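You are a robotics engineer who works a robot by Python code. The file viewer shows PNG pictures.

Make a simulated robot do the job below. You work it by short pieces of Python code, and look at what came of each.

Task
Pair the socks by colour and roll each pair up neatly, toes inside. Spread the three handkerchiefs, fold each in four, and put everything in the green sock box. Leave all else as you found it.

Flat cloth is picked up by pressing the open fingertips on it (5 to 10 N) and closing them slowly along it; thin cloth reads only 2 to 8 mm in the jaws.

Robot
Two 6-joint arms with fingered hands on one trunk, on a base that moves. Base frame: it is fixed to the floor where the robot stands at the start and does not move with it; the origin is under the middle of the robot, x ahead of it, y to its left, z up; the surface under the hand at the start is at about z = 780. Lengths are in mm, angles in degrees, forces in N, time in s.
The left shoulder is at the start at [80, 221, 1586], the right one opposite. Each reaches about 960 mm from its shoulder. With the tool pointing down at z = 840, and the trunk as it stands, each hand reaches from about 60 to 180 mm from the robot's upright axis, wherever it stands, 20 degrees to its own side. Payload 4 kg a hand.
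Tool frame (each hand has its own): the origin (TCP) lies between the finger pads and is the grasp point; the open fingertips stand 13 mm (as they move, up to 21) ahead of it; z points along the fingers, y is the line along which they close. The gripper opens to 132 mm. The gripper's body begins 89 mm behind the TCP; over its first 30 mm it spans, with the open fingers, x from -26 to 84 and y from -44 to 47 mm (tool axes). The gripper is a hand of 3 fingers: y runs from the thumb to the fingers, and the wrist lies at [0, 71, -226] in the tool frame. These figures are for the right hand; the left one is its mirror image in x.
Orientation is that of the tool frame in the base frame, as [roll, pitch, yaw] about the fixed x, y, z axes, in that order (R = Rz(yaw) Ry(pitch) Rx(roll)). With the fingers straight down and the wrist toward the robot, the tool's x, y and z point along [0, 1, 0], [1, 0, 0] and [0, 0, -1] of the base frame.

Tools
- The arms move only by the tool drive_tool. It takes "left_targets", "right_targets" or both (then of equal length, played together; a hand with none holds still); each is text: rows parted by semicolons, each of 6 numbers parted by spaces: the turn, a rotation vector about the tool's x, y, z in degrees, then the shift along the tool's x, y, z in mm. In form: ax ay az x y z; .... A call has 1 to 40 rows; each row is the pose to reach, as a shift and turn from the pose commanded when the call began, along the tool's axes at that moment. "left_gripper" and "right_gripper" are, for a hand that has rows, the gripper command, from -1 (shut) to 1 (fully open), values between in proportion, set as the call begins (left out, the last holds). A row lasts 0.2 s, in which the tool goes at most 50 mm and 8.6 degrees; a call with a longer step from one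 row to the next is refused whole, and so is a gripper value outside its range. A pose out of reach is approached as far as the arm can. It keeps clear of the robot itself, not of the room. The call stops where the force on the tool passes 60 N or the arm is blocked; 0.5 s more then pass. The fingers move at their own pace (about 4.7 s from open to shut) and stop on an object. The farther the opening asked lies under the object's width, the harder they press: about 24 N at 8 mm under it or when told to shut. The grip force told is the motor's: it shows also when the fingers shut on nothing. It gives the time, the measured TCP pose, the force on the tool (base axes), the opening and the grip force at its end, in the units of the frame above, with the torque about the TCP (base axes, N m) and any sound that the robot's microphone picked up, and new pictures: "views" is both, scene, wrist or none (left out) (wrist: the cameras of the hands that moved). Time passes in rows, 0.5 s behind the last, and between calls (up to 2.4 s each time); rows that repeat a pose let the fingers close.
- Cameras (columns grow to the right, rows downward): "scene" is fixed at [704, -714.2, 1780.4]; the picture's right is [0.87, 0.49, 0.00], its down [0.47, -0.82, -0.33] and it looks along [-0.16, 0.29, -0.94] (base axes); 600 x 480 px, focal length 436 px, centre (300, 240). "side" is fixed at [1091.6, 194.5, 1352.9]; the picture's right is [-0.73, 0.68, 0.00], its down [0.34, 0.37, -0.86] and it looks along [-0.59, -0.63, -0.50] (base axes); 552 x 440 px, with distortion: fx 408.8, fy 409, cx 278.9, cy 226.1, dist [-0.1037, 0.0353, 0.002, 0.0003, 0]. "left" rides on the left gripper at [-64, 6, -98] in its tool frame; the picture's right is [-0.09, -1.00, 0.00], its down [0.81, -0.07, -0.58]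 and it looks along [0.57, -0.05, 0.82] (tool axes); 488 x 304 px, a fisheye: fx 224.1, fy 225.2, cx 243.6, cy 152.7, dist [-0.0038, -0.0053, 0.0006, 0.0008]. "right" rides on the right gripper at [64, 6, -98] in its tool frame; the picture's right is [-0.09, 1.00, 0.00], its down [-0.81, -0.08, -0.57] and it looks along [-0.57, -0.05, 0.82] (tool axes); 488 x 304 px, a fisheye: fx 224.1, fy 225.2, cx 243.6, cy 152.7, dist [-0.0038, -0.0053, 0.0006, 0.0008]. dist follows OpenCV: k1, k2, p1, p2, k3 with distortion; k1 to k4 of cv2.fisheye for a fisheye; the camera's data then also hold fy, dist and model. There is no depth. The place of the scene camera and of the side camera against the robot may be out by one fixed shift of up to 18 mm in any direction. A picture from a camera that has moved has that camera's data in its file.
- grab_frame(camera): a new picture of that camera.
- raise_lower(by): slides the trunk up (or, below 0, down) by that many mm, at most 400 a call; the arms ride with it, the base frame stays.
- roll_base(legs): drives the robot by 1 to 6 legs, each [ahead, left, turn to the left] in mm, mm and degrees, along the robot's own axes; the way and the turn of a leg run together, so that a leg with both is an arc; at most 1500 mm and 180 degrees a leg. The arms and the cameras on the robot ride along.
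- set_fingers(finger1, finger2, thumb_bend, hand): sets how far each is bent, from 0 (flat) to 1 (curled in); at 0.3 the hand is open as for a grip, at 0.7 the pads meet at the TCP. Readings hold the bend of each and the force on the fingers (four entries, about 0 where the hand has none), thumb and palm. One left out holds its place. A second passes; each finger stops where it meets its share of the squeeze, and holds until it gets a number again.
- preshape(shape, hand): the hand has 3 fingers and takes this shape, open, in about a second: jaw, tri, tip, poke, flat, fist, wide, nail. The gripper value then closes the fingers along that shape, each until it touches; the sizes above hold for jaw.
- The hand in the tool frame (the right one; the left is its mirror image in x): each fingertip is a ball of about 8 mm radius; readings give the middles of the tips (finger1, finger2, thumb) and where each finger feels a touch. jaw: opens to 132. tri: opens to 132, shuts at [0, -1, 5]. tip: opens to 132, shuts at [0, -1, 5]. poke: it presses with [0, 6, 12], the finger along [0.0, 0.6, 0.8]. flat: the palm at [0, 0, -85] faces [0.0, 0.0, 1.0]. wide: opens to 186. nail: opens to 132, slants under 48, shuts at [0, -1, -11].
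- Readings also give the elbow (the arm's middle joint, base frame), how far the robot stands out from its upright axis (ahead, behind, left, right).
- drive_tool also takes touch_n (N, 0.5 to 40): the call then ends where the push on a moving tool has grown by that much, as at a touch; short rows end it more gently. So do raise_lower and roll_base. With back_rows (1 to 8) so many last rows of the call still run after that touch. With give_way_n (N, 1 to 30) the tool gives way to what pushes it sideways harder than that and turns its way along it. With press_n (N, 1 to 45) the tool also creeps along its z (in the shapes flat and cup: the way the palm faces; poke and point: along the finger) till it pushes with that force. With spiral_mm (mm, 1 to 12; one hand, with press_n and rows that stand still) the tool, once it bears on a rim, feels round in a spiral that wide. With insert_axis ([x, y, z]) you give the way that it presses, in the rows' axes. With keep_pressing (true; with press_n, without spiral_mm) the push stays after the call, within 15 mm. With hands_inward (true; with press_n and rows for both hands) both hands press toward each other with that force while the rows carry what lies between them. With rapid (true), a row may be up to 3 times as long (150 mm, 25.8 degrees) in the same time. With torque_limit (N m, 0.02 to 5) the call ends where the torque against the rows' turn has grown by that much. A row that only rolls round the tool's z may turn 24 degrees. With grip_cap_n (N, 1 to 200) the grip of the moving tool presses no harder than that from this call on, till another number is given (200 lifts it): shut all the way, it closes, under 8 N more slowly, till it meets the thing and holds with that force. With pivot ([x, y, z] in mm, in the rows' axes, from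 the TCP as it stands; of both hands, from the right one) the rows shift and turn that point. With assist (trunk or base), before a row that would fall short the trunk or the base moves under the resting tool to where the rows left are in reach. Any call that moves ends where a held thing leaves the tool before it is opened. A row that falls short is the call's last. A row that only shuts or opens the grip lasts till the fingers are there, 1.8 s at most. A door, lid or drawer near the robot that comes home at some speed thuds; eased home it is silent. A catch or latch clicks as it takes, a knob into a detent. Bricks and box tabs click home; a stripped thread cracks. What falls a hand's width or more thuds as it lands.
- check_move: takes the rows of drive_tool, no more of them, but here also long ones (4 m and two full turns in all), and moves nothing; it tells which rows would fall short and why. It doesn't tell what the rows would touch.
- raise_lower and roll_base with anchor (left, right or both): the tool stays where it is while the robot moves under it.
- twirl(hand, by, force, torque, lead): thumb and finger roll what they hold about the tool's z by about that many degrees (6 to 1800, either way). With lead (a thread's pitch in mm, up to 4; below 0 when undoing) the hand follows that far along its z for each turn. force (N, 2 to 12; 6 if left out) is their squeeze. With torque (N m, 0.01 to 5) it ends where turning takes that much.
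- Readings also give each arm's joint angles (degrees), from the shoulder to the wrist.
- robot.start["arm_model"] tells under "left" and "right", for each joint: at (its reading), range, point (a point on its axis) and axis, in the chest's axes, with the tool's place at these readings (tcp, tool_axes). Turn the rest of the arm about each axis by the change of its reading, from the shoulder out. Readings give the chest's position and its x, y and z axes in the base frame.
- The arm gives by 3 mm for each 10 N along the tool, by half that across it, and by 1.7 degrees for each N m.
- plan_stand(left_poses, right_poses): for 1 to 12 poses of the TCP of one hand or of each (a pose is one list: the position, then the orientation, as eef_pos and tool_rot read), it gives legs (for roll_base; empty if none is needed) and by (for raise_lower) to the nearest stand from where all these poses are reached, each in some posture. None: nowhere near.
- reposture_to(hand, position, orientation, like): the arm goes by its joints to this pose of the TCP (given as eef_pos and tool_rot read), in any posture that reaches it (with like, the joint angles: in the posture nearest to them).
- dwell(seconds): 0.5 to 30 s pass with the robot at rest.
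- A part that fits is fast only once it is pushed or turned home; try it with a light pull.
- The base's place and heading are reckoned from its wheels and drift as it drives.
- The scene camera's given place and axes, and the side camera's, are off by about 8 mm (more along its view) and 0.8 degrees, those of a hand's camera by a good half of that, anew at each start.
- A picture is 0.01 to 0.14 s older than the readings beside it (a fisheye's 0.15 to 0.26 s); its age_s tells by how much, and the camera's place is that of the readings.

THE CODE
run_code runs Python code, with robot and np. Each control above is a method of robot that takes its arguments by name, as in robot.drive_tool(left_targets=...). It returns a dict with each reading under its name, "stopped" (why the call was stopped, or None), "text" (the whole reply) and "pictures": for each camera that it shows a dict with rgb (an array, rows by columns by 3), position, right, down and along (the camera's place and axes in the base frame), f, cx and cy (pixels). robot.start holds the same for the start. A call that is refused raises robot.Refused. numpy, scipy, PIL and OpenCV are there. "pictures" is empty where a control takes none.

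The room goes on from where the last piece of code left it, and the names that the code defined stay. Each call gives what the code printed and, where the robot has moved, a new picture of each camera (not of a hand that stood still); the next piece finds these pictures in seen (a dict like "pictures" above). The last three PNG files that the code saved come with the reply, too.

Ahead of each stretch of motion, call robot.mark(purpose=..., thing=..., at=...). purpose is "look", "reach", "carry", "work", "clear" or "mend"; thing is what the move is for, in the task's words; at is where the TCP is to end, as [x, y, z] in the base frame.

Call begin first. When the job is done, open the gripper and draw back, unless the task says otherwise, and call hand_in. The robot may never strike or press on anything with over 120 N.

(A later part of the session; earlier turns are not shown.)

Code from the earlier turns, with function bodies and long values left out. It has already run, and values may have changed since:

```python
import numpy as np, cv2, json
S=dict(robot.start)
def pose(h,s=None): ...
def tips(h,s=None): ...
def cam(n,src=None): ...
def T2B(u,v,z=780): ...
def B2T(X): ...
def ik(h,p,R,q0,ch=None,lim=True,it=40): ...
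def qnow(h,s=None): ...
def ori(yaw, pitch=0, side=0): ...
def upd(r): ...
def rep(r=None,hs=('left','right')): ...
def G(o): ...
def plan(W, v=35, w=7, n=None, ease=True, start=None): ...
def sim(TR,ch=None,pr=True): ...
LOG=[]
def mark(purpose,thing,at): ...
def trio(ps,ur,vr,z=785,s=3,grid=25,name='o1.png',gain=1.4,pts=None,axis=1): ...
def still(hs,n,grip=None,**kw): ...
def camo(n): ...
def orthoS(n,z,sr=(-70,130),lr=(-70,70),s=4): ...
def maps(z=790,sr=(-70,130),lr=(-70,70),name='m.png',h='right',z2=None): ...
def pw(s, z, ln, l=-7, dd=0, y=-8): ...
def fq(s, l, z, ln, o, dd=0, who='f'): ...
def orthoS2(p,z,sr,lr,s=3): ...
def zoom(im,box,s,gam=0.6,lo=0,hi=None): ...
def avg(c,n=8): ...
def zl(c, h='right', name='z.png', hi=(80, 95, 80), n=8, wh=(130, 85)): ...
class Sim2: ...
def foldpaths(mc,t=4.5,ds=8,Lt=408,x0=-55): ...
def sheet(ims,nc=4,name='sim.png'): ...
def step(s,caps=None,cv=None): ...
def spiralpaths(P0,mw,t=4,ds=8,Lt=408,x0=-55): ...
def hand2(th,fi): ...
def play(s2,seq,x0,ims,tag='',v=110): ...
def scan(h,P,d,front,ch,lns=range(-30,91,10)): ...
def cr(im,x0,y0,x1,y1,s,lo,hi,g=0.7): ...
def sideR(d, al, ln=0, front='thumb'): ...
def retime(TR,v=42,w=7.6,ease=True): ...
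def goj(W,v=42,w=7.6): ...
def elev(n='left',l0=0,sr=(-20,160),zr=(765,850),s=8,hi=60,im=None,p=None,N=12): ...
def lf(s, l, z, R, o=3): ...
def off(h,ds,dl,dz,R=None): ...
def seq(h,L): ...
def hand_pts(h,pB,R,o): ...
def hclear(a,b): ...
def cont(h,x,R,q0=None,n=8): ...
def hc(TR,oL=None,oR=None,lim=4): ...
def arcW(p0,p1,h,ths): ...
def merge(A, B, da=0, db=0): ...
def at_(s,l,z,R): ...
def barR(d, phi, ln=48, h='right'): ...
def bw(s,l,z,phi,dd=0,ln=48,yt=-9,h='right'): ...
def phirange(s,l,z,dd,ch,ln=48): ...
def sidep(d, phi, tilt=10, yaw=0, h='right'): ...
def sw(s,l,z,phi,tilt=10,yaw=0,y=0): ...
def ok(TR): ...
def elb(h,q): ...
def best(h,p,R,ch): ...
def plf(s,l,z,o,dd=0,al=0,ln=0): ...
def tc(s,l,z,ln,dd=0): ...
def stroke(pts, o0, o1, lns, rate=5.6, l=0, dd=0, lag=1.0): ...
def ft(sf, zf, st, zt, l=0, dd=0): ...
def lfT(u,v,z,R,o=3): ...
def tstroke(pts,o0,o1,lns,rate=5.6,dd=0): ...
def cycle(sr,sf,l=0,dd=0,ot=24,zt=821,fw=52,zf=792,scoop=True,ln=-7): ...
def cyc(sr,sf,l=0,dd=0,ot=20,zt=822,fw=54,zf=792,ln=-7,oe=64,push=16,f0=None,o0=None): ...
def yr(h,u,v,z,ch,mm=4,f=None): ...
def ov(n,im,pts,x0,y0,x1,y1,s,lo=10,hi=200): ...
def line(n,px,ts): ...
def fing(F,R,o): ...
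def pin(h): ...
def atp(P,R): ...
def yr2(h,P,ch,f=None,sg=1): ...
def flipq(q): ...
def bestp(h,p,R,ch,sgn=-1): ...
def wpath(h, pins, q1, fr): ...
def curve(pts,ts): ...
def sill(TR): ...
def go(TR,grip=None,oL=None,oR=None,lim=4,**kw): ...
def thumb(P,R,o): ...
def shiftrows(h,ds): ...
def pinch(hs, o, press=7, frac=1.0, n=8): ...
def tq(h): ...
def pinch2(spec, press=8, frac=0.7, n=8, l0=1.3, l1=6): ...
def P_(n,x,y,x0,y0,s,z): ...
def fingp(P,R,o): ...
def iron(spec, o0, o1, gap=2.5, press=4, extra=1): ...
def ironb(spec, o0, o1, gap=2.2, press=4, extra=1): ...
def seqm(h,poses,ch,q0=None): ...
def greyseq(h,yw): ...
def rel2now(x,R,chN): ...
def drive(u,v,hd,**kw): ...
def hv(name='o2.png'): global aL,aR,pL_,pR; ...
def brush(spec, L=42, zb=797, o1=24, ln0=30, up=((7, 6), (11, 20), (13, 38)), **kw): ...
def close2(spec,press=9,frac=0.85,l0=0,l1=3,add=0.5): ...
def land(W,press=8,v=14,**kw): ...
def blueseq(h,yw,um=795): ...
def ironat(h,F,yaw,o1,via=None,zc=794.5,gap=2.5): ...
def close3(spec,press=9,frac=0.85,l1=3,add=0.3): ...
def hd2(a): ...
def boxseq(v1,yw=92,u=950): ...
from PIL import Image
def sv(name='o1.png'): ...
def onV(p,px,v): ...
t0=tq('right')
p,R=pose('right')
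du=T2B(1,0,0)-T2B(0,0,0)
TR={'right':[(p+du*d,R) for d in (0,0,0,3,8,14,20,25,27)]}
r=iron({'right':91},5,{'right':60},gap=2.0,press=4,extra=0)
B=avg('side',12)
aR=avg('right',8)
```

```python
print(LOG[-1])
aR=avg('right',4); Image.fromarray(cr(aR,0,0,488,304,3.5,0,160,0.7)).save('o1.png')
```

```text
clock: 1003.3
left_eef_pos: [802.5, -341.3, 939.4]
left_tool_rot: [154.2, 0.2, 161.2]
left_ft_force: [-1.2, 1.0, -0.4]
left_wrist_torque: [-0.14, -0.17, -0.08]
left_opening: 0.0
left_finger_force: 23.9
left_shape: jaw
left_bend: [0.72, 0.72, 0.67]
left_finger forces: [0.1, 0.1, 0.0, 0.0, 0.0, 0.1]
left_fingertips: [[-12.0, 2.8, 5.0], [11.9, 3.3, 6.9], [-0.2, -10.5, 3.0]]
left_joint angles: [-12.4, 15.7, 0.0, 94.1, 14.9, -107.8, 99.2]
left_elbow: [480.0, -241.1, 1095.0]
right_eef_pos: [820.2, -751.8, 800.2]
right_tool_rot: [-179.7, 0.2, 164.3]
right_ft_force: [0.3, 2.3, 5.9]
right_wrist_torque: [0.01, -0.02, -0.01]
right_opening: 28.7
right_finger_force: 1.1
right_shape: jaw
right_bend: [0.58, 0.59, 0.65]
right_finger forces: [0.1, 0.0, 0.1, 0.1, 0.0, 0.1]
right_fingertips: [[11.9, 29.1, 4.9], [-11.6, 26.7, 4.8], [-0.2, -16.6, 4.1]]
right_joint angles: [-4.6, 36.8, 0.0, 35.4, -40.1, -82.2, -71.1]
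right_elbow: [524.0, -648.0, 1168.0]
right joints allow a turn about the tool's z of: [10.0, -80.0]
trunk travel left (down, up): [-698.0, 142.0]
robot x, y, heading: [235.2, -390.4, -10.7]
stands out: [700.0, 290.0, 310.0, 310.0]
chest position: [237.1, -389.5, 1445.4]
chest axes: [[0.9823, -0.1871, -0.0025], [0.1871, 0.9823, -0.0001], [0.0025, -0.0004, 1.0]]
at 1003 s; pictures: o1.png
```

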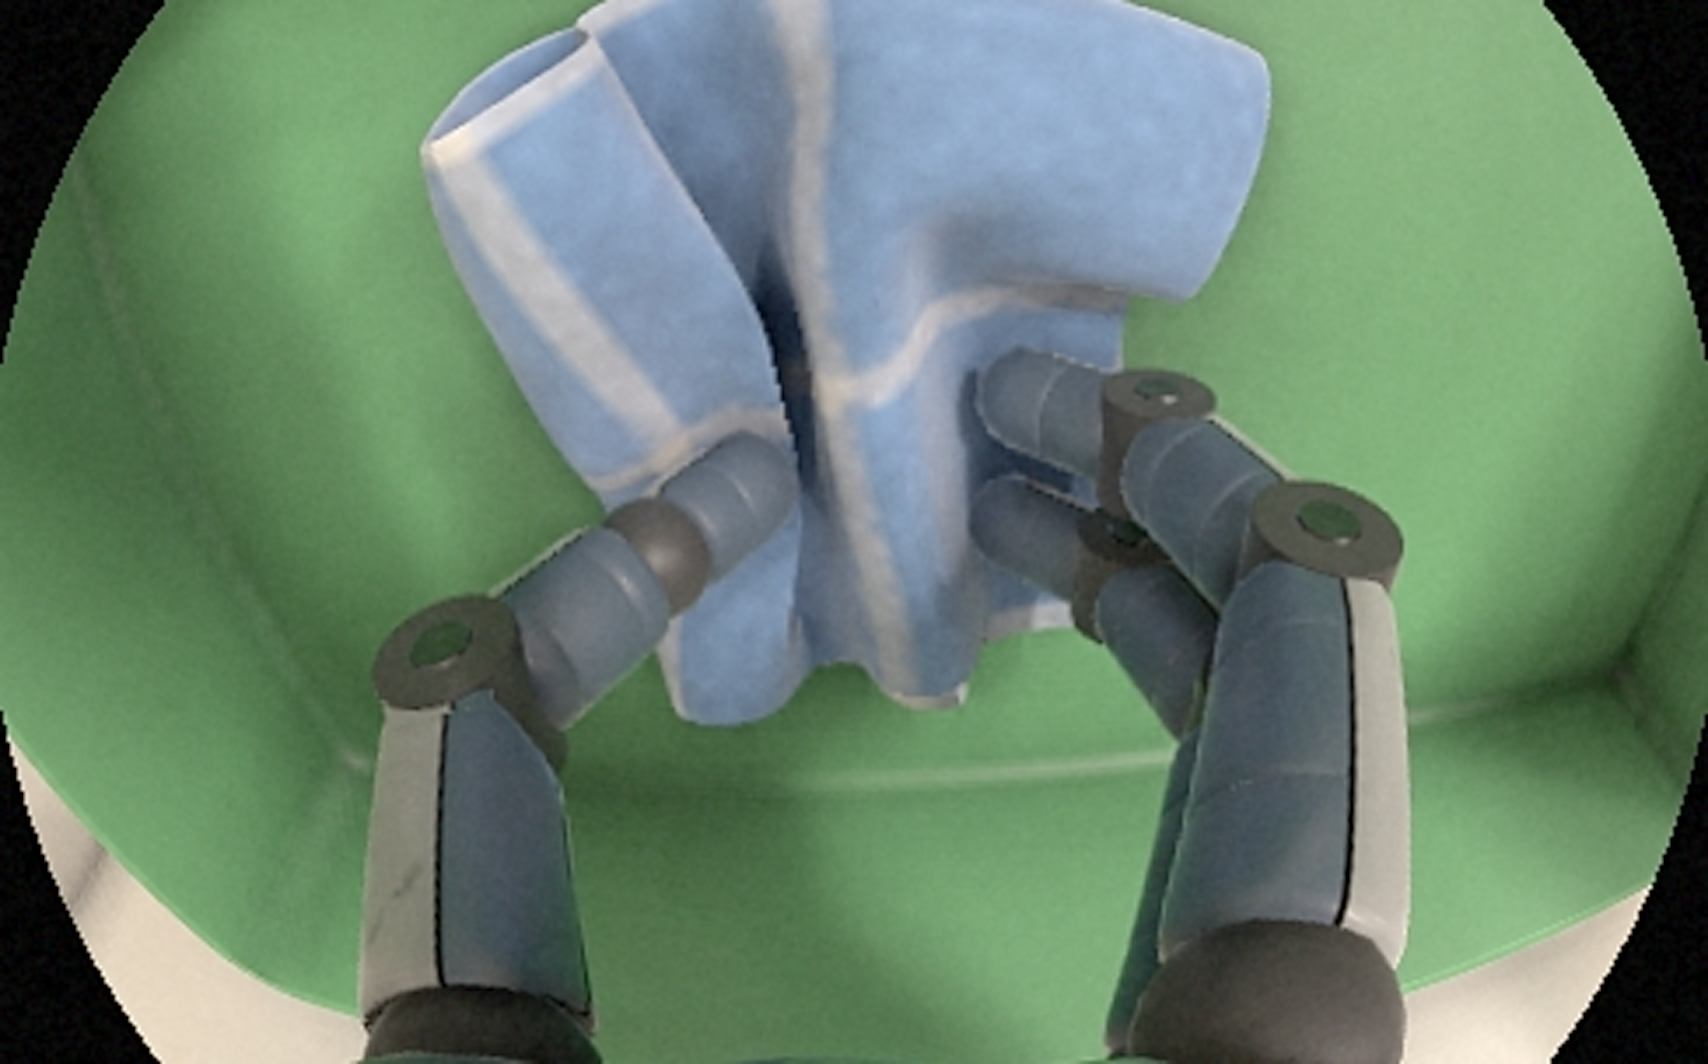

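```python
mark('mend','smooth the rucked blue handkerchief',(1001,-484,801))
p,R=pose('right')
TR={'right':[(p+np.array([0,0,dz]),R) for dz in (0.5,1.0,1.3,1.5,1.5,1.5,1.5,1.5)]}
r=go(TR,grip={'right':68}); rep(r,['right']); print([B2T(t).round(1) for t in tips('right')],S['right_bend'])
pR=cam('right'); B=avg('side',12); aR=avg('right',8)
Image.fromarray(np.concatenate([cr(B,85,205,172,270,12,0,200,0.6),cr(aR,70,0,370,260,3,0,140,0.7)],1)).save('o1.png')
```

```text
hand gap [195, 195, 195, 195, 195, 195, 195, 195] lowest 786
sim right 8 rows, err 0.2 margins [103.  86.  32. 124.  33. 101.] end [ -4.  38.  34. -40. -82. -71.]
arm clearance 282
  > right joints allow a turn about the tool's z of: [10.0, -80.0]
right T [1000.9 -483.9  800.3] yaw 91 z [ 0. -0. -1.] F [-0.8  1.   2. ] open 41.2 grip 1.0 tips [[11.6, 26.6, 5.5], [-11.6, 26.7, 4.8], [0.3, -29.9, 3.7]] ff [0.0, 0.0, 0.0, 0.0, 0.1, 0.1] q [ -5.  36.  36. -40. -82. -71.]
t 1006.9 chest [ 339. -305. 1445.] [235.2, -390.4, -10.7]
[array([ 988.8, -457.5,  794.7]), array([1012. , -457. ,  795.4]), array([1001.1, -513.8,  796.7])] [0.58, 0.58, 0.57]
at 1007 s; pictures: scene, right, side, o1.png
```

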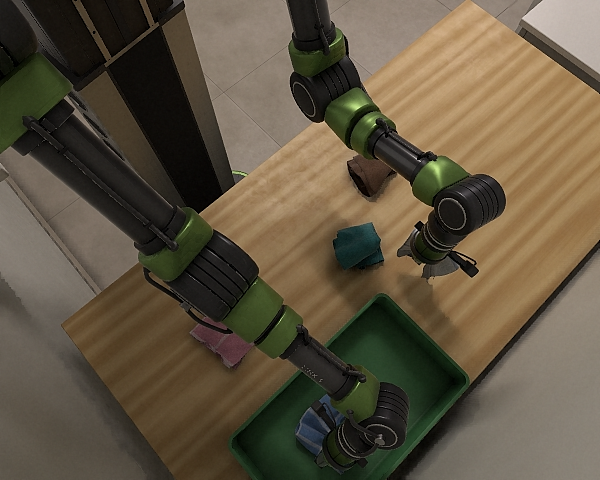

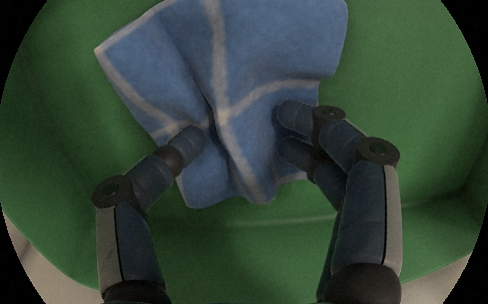

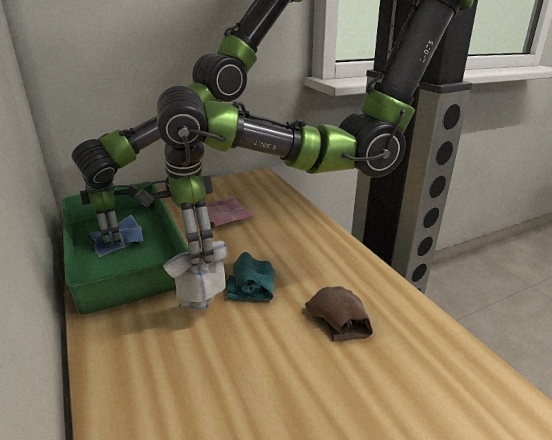

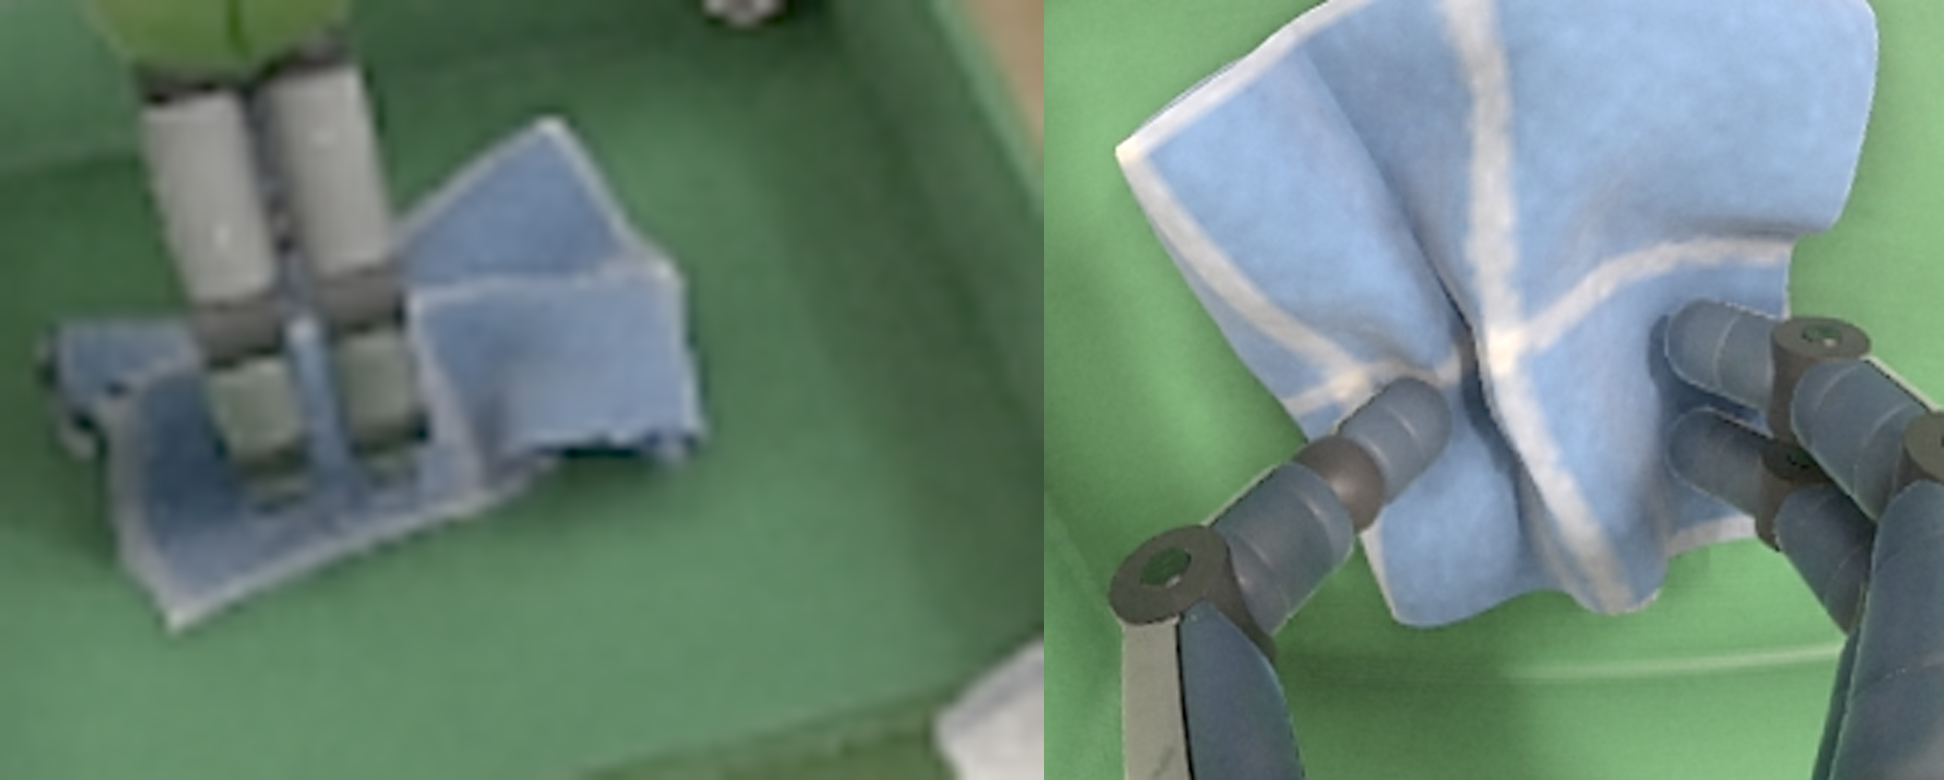

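```python
p,R=pose('right')
TR={'right':[(p+np.array([0,0,dz])-du*b,R) for dz,b in ((1.0,0),(1.8,0),(2.5,0),(3.2,0),(4,0),(5,0),(8,0),(18,2),(32,8),(44,16),(48,20))]}
r=go(TR); rep(r,['right']); print([B2T(t).round(1) for t in tips('right')],S['right_bend'])
pR=cam('right'); B=avg('side',12); aR=avg('right',8)
Image.fromarray(np.concatenate([cr(B,85,205,172,270,12,0,200,0.6),cr(aR,70,0,370,260,3,0,140,0.7)],1)).save('o1.png')
trio([dict(pR,rgb=aR),dict(camo('side'),rgb=B)],(890,1080),(-570,-370),z=790,s=4,grid=25,name='o3.png',gain=1.8)
```

```text
hand gap [195, 194, 194, 194, 194, 194, 194, 192, 188, 182, 180] lowest 787
sim right 11 rows, err 0.1 margins [102.  87.  33. 124.  22.  92.] end [ -5.  28.  58. -40. -93. -80.]
arm clearance 279
  > right joints allow a turn about the tool's z of: [260.0, -80.0]
right T [ 980.4 -484.3  847.6] yaw 91 z [ 0.   -0.01 -1.  ] F [-0.2  0.9 -0.4] open 66.7 grip 0.0 tips [[11.9, 41.0, 5.1], [-11.3, 41.8, 5.9], [0.6, -43.1, 3.5]] ff [0.1, 0.1, 0.0, 0.0, 0.0, 0.1] q [ -5.  28.  59. -40. -94. -80.]
t 1009.6 chest [ 340. -305. 1445.] [235.2, -390.4, -10.7]
[array([ 967.8, -443.5,  842.3]), array([ 991. , -442.3,  841.5]), array([ 980.6, -527.4,  844.3])] [0.5, 0.5, 0.49]
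at 1010 s; pictures: scene, right, side, o1.png, o3.png
```

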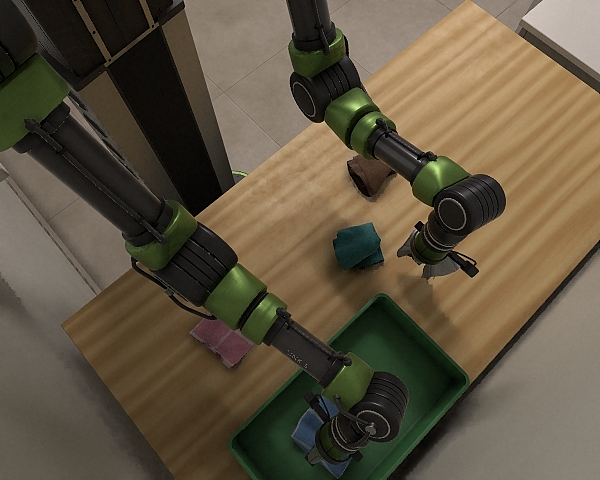

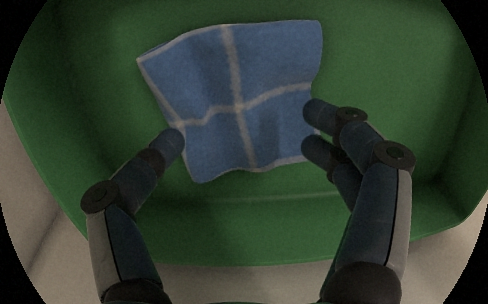

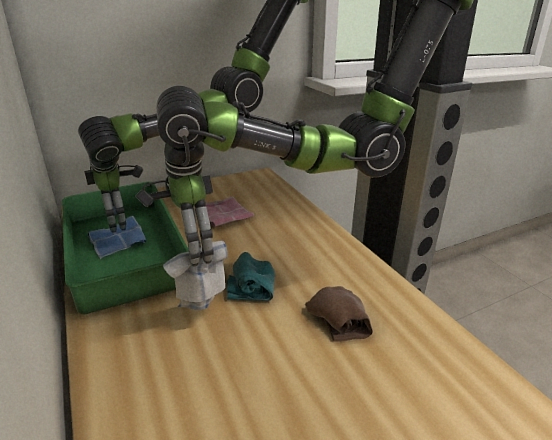

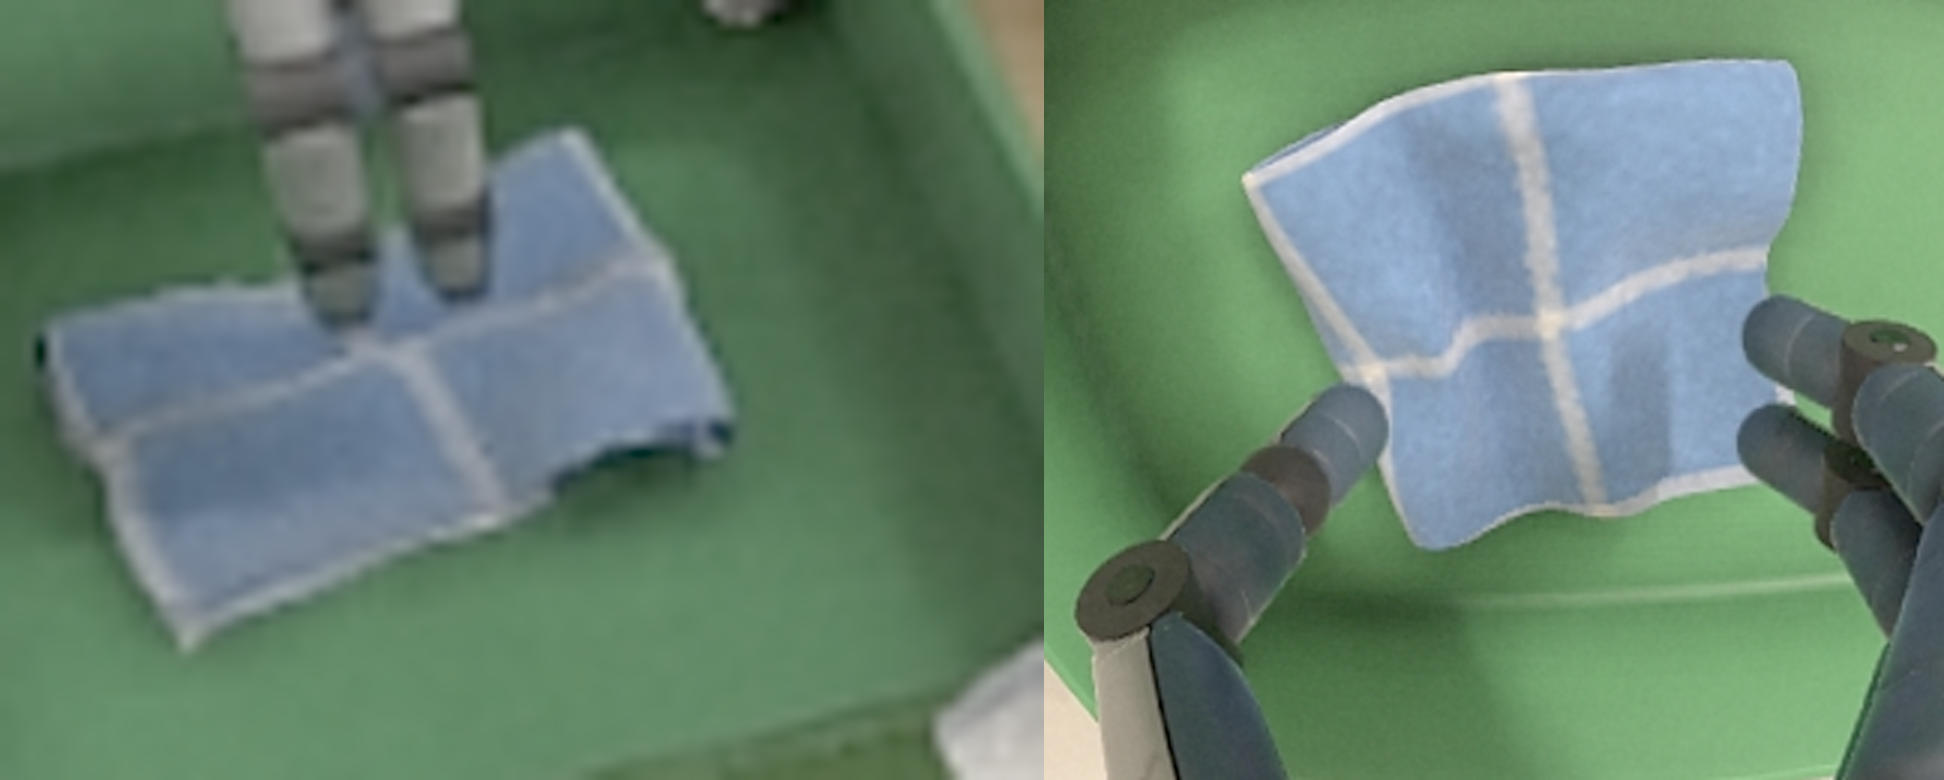

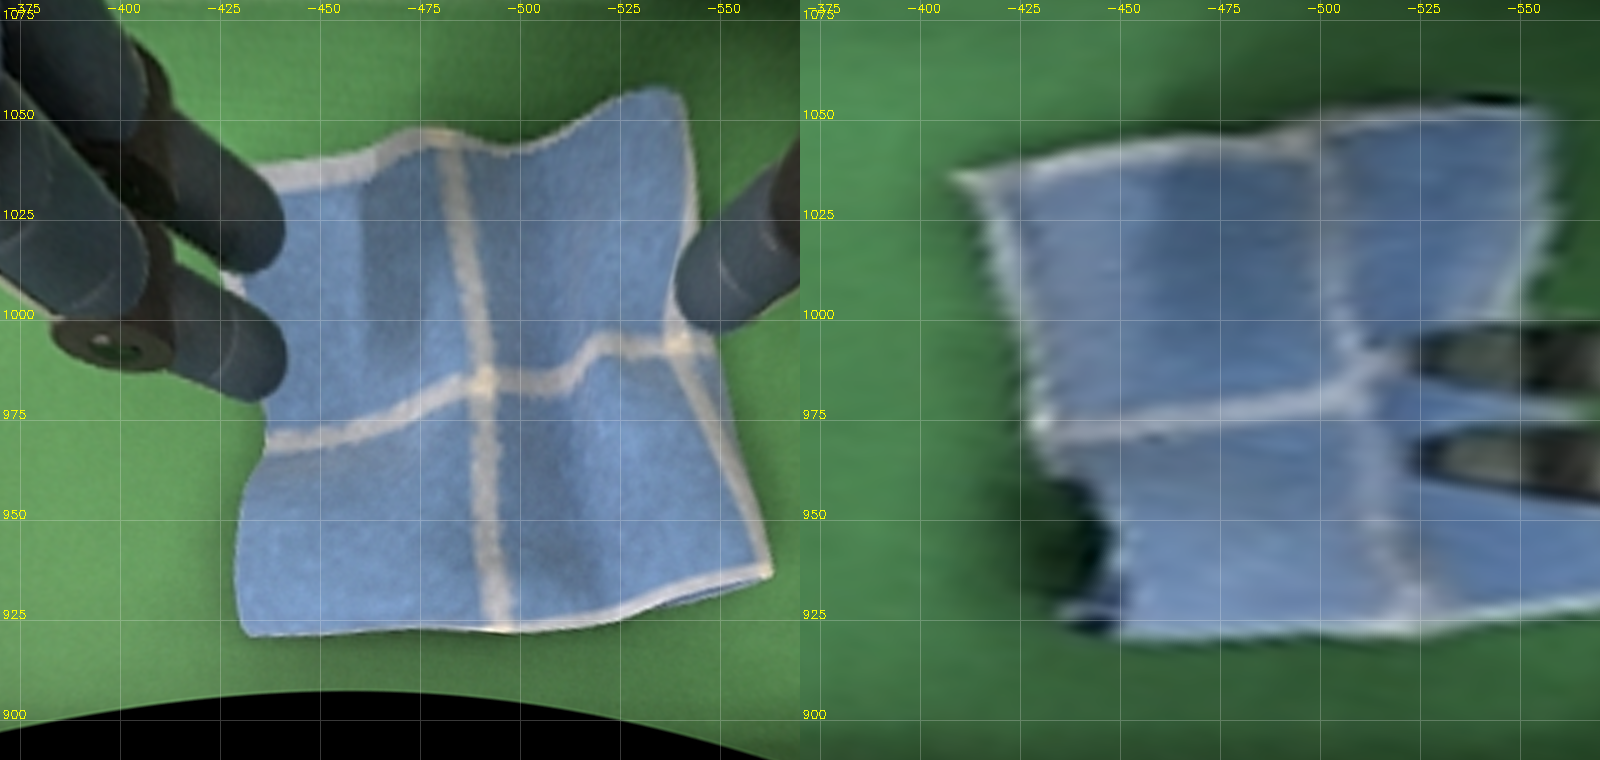

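```python
E=np.array([677,-445.]); n=np.array([np.cos(np.radians(97)),np.sin(np.radians(97))]); F=E+11*n
for sd in (0,-3):
  for z in (793,815,840,870):
    x=fingp((*F,z),ori(97,-1,sd),43); q,e,m=ik('right',T2B(*x[0]),x[1],qnow('right'),lim=False); print(sd,z,round(e,1),q.round(),m.round(),elb('right',q).round())
W={'right':[((950,-482,885),ori(92,4,-6)),((850,-478,892),ori(94,6,-8)),((760,-470,865),ori(96,3,-6)),fingp((F[0]+8,F[1],828),ori(97,0,-3),43)]}
TR=plan(W,v=35); print(sim(TR),sill(TR)); hc(TR); print(ok(TR))
```

```text
0 793 0.0 [ -23.  -17.  105.  -39. -102.  -72.] [ 84.  49.  42. 125.  13. 100.] [   7. -249. -369.]
0 815 0.0 [ -23.  -18.  109.  -39. -105.  -74.] [ 84.  48.  38. 125.  10.  98.] [   5. -250. -368.]
0 840 0.0 [ -23.  -18.  113.  -40. -108.  -77.] [ 84.  48.  34. 124.   7.  95.] [   4. -250. -368.]
0 870 0.0 [ -23.  -18.  118.  -41. -112.  -80.] [ 84.  48.  29. 123.   3.  92.] [   4. -250. -368.]
-3 793 0.0 [ -24.  -19.  106.  -39. -100.  -69.] [ 83.  47.  41. 125.  15. 103.] [  -2. -254. -366.]
-3 815 0.0 [ -24.  -20.  110.  -40. -103.  -71.] [ 83.  46.  37. 124.  12. 101.] [  -4. -255. -366.]
-3 840 0.0 [ -24.  -20.  115.  -40. -106.  -74.] [ 83.  46.  32. 124.   9.  98.] [  -6. -256. -365.]
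-3 870 0.0 [ -24.  -20.  119.  -41. -110.  -77.] [ 83.  46.  28. 123.   5.  95.] [  -6. -256. -365.]
sim right 12 rows, err 0.0 margins [ 85.  47.  35. 125.  12.  85.] end [ -22.  -19.  112.  -39. -103.  -74.]
arm clearance 282
True 61
hand gap [176, 173, 171, 170, 173, 176, 178, 182, 189, 197, 206, 211] lowest 818
True
at 1010 s; pictures: scene, side
```

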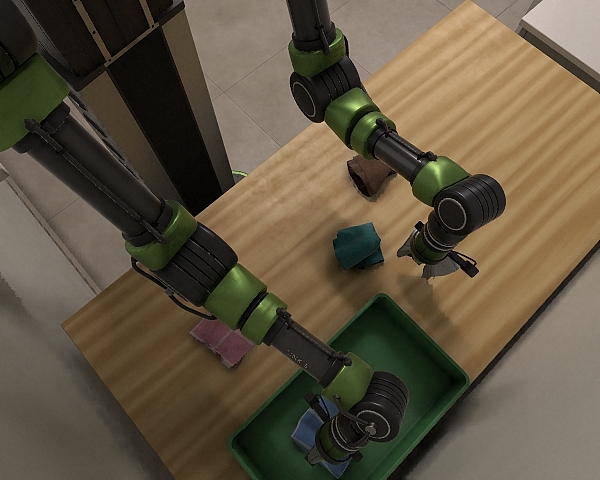

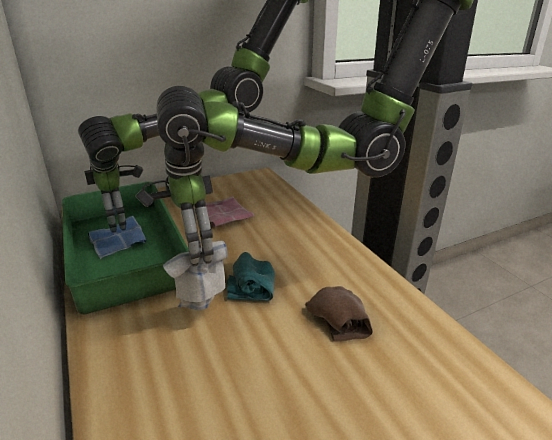

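```python
mark('reach','pink handkerchief',(680,-464,797))
r=go(TR,grip={'right':43}); rep(r,['right']); hv()
trio([dict(pR,rgb=aR),dict(camo('side'),rgb=avg('side'))],(590,780),(-600,-400),z=785,s=4,grid=25,name='o3.png',gain=1.3)
```

```text
sill gap 61
hand gap [176, 173, 171, 170, 173, 176, 178, 182, 189, 197, 206, 211] lowest 818
sim right 12 rows, err 0.0 margins [ 85.  47.  35. 125.  12.  85.] end [ -22.  -19.  112.  -39. -103.  -74.]
arm clearance 282
  > right joints allow a turn about the tool's z of: [20.0, -90.0]
right T [ 686.9 -464.2  833.6] yaw 97 z [ 0.05 -0.   -1.  ] F [-0.4  0.5  0.1] open 43.2 grip 0.0 tips [[12.5, 29.0, 4.7], [-12.1, 29.4, 5.5], [0.4, -30.7, 3.3]] ff [0.0, 0.0, 0.1, 0.0, 0.0, 0.0] q [ -23.  -19.  112.  -40. -104.  -74.]
t 1012.5 chest [ 338. -306. 1445.] [235.2, -390.4, -10.7]
at 1012 s; pictures: scene, right, side, o2.png, o3.png
```

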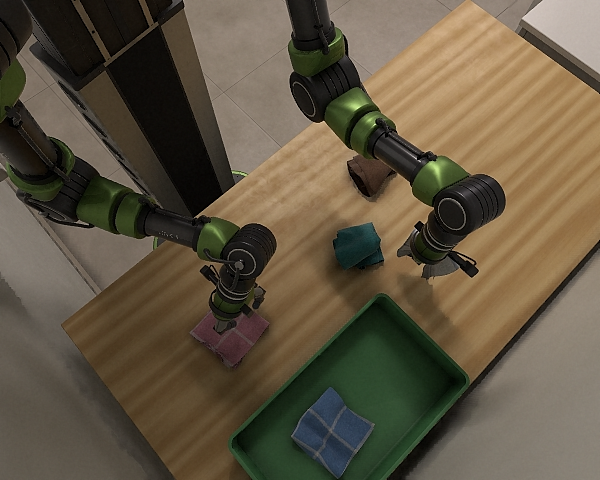

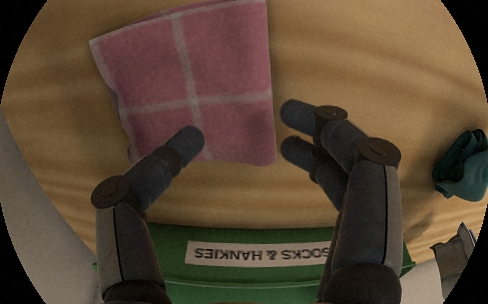

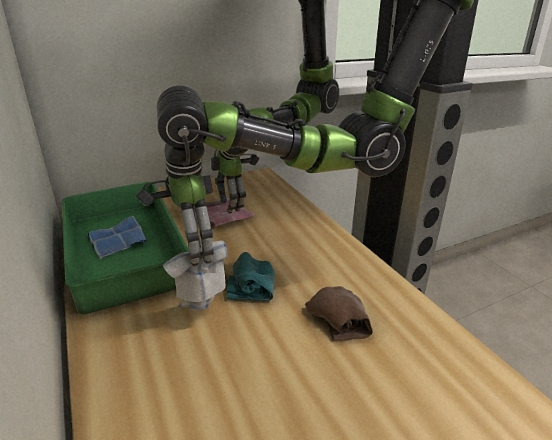

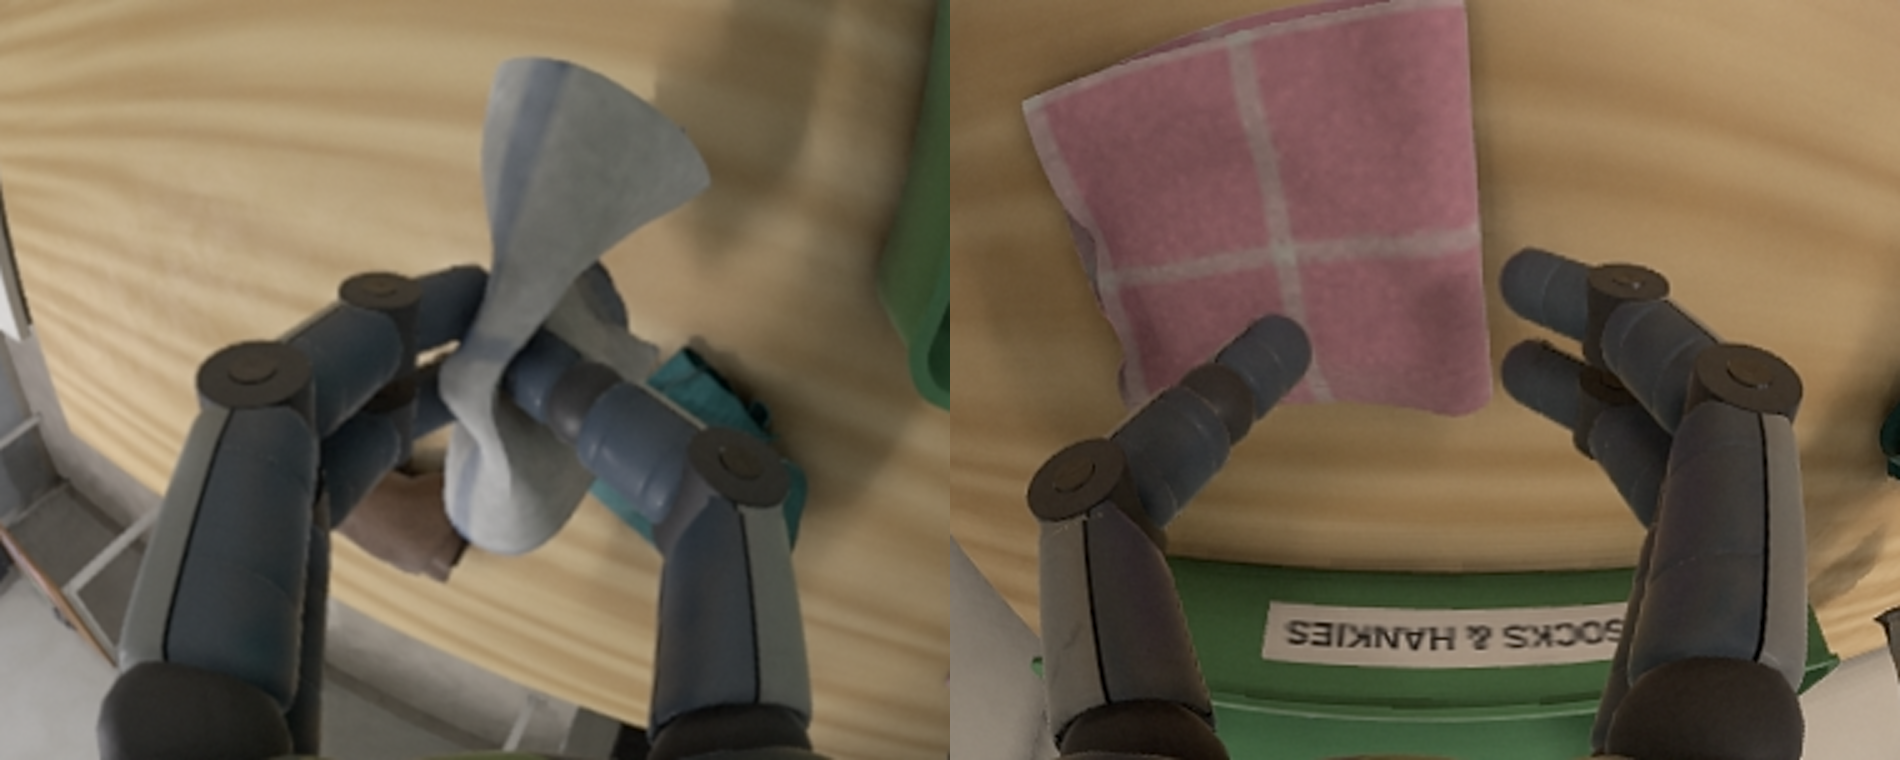

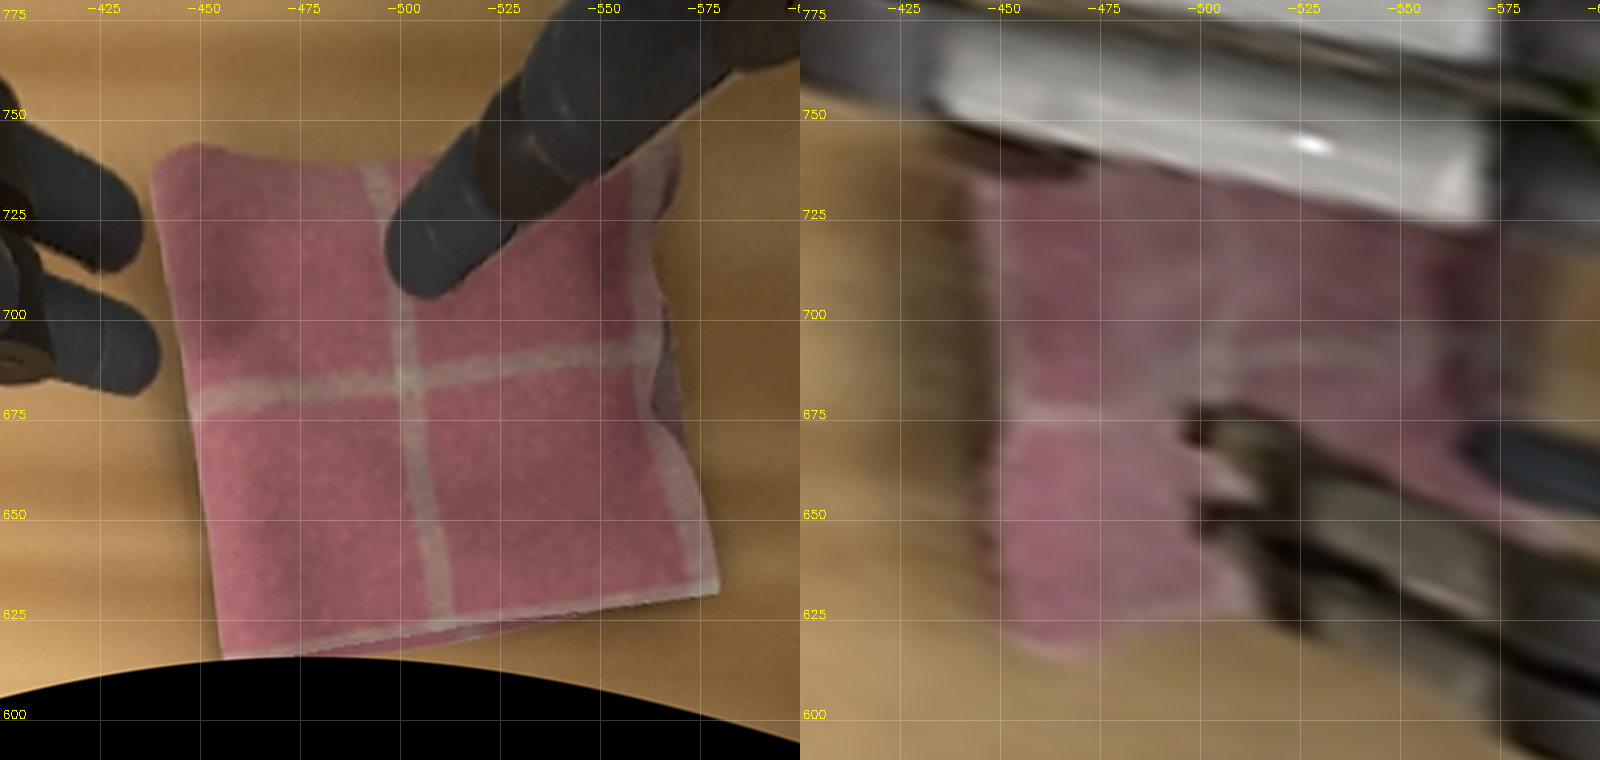

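```python
E=np.array([676,-447.5]); n=np.array([np.cos(np.radians(98)),np.sin(np.radians(98))]); F=E+11*n; R=ori(98,-1.0)
r=land({'right':[fingp((*F,815),R,43),fingp((*F,793),R,43)]},press=9); rep(r,['right']); hv()
```

```text
sill gap 61
hand gap [211, 211, 212, 213, 213] lowest 784
sim right 5 rows, err 0.2 margins [ 85.  47.  36. 125.  11.  97.] end [ -22.  -18.  105.  -39. -101.  -73.]
arm clearance 295
right free [-0.1  1.1  0.1] F 14.4 centre of load y -1.0 (+ = fingers) x 11.0 [3.5, 3.0, 0.0, 0.0, 0.1, 0.0] [[12.5, 29.0, 4.7], [-12.1, 29.4, 5.5], [0.4, -30.7, 3.3]] [ 678.7 -465.2  794.8]
  > right joints allow a turn about the tool's z of: [30.0, -90.0]
right T [ 678.7 -465.2  794.8] yaw 98 z [ 0.01 -0.02 -1.  ] F [-1.6  0.7 14.5] open 42.9 grip 0.1 tips [[12.5, 29.0, 4.7], [-12.1, 29.4, 5.5], [0.4, -30.7, 3.3]] ff [3.5, 3.0, 0.0, 0.0, 0.1, 0.0] q [ -23.  -18.  104.  -39. -101.  -72.]
t 1015.1 chest [ 337. -305. 1445.] [235.2, -390.4, -10.7]
at 1015 s; pictures: scene, right, side, o2.png
```

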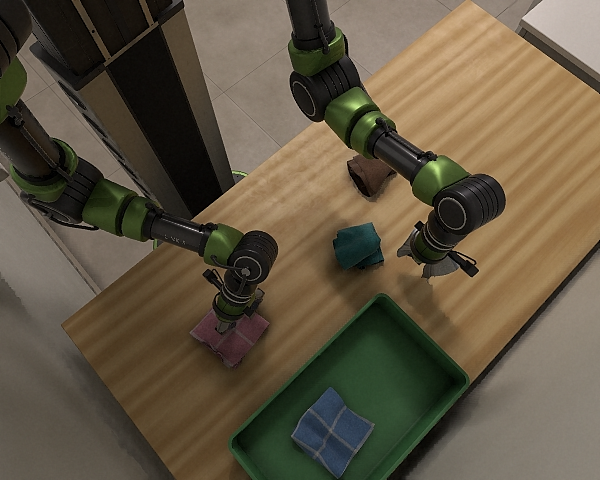

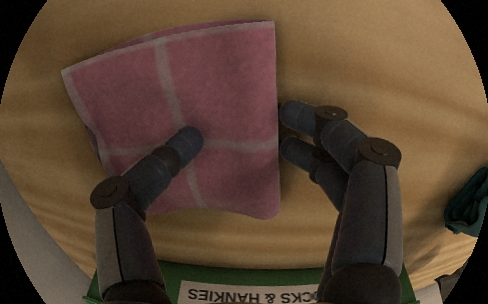

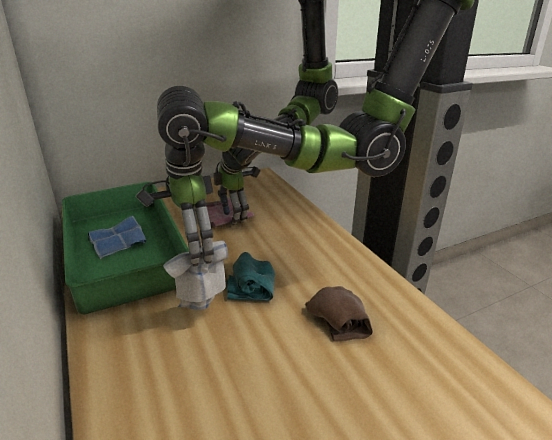

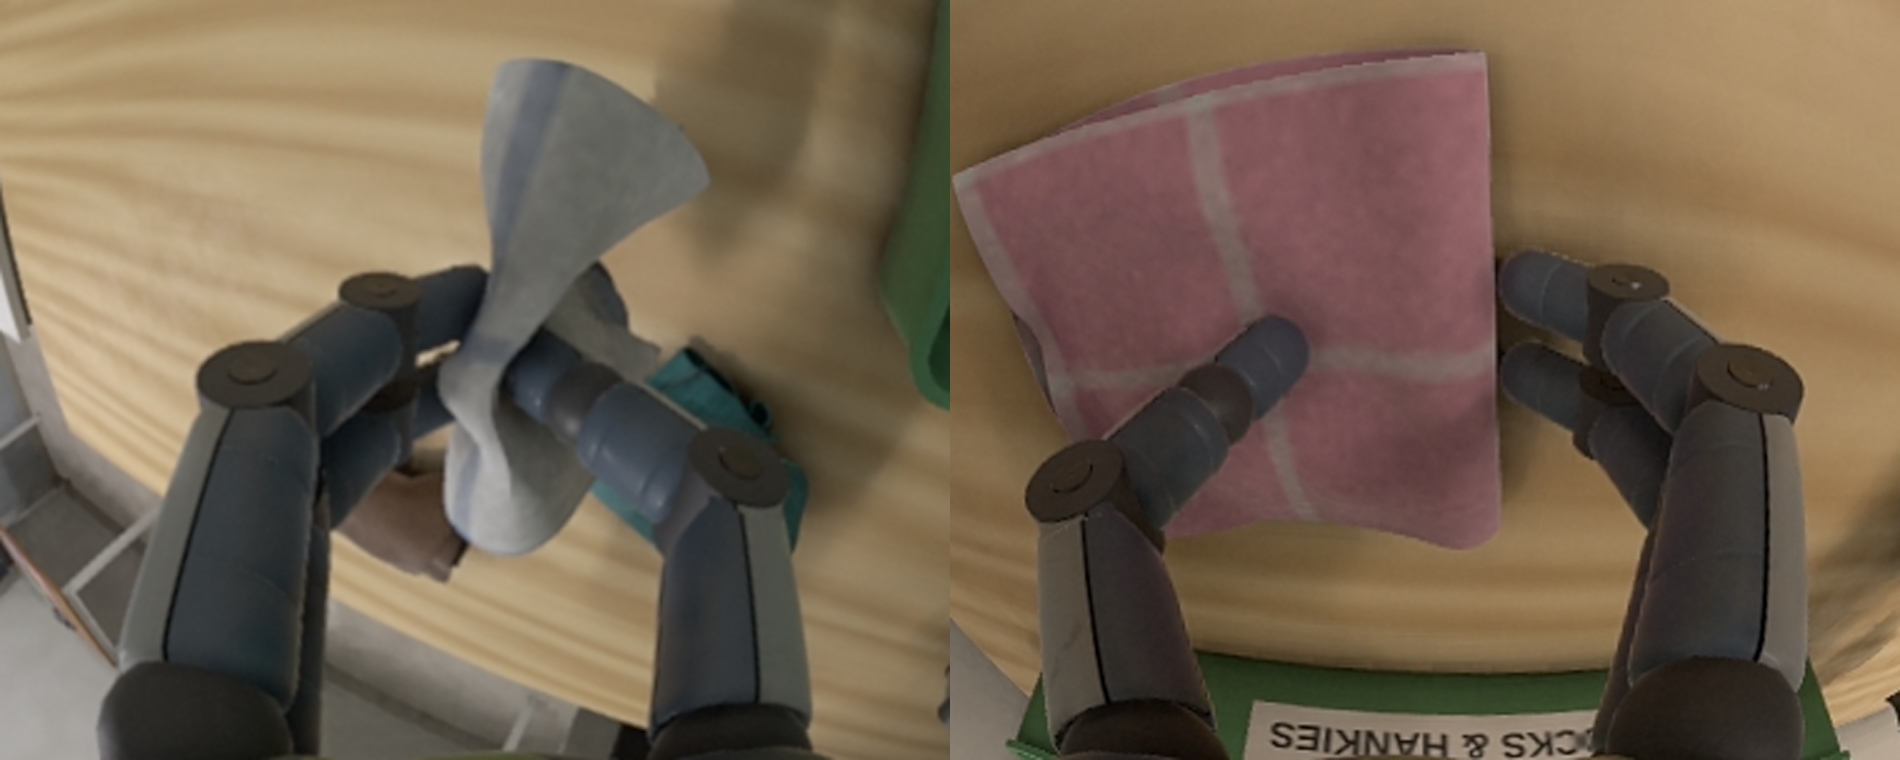

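```python
r=close3({'right':(98,43,-1.2)}); rep(r,['right'])
if S['right_finger_force']<15: r=still(['right'],2,grip={'right':0}); rep(r,['right'])
hv()
```

```text
sim right 11 rows, err 0.0 margins [ 85.  48.  43. 122.  15.  98.] end [ -21.  -18.  104.  -42. -100.  -74.]
arm clearance 305
  > right joints allow a turn about the tool's z of: [30.0, -90.0]
right T [ 682.  -483.1  794.8] yaw 98 z [ 0.01 -0.06 -1.  ] F [-0.4  1.9  5.7] open 0.0 grip 24.4 tips [[12.3, 5.4, 5.3], [-12.1, 3.8, 4.4], [0.7, -7.8, 3.0]] ff [0.0, 0.0, 0.0, 0.1, 0.0, 0.1] q [ -21.  -18.  104.  -41. -100.  -73.]
t 1017.8 chest [ 337. -305. 1445.] [235.2, -390.4, -10.7]
at 1018 s; pictures: scene, right, side, o2.png
```

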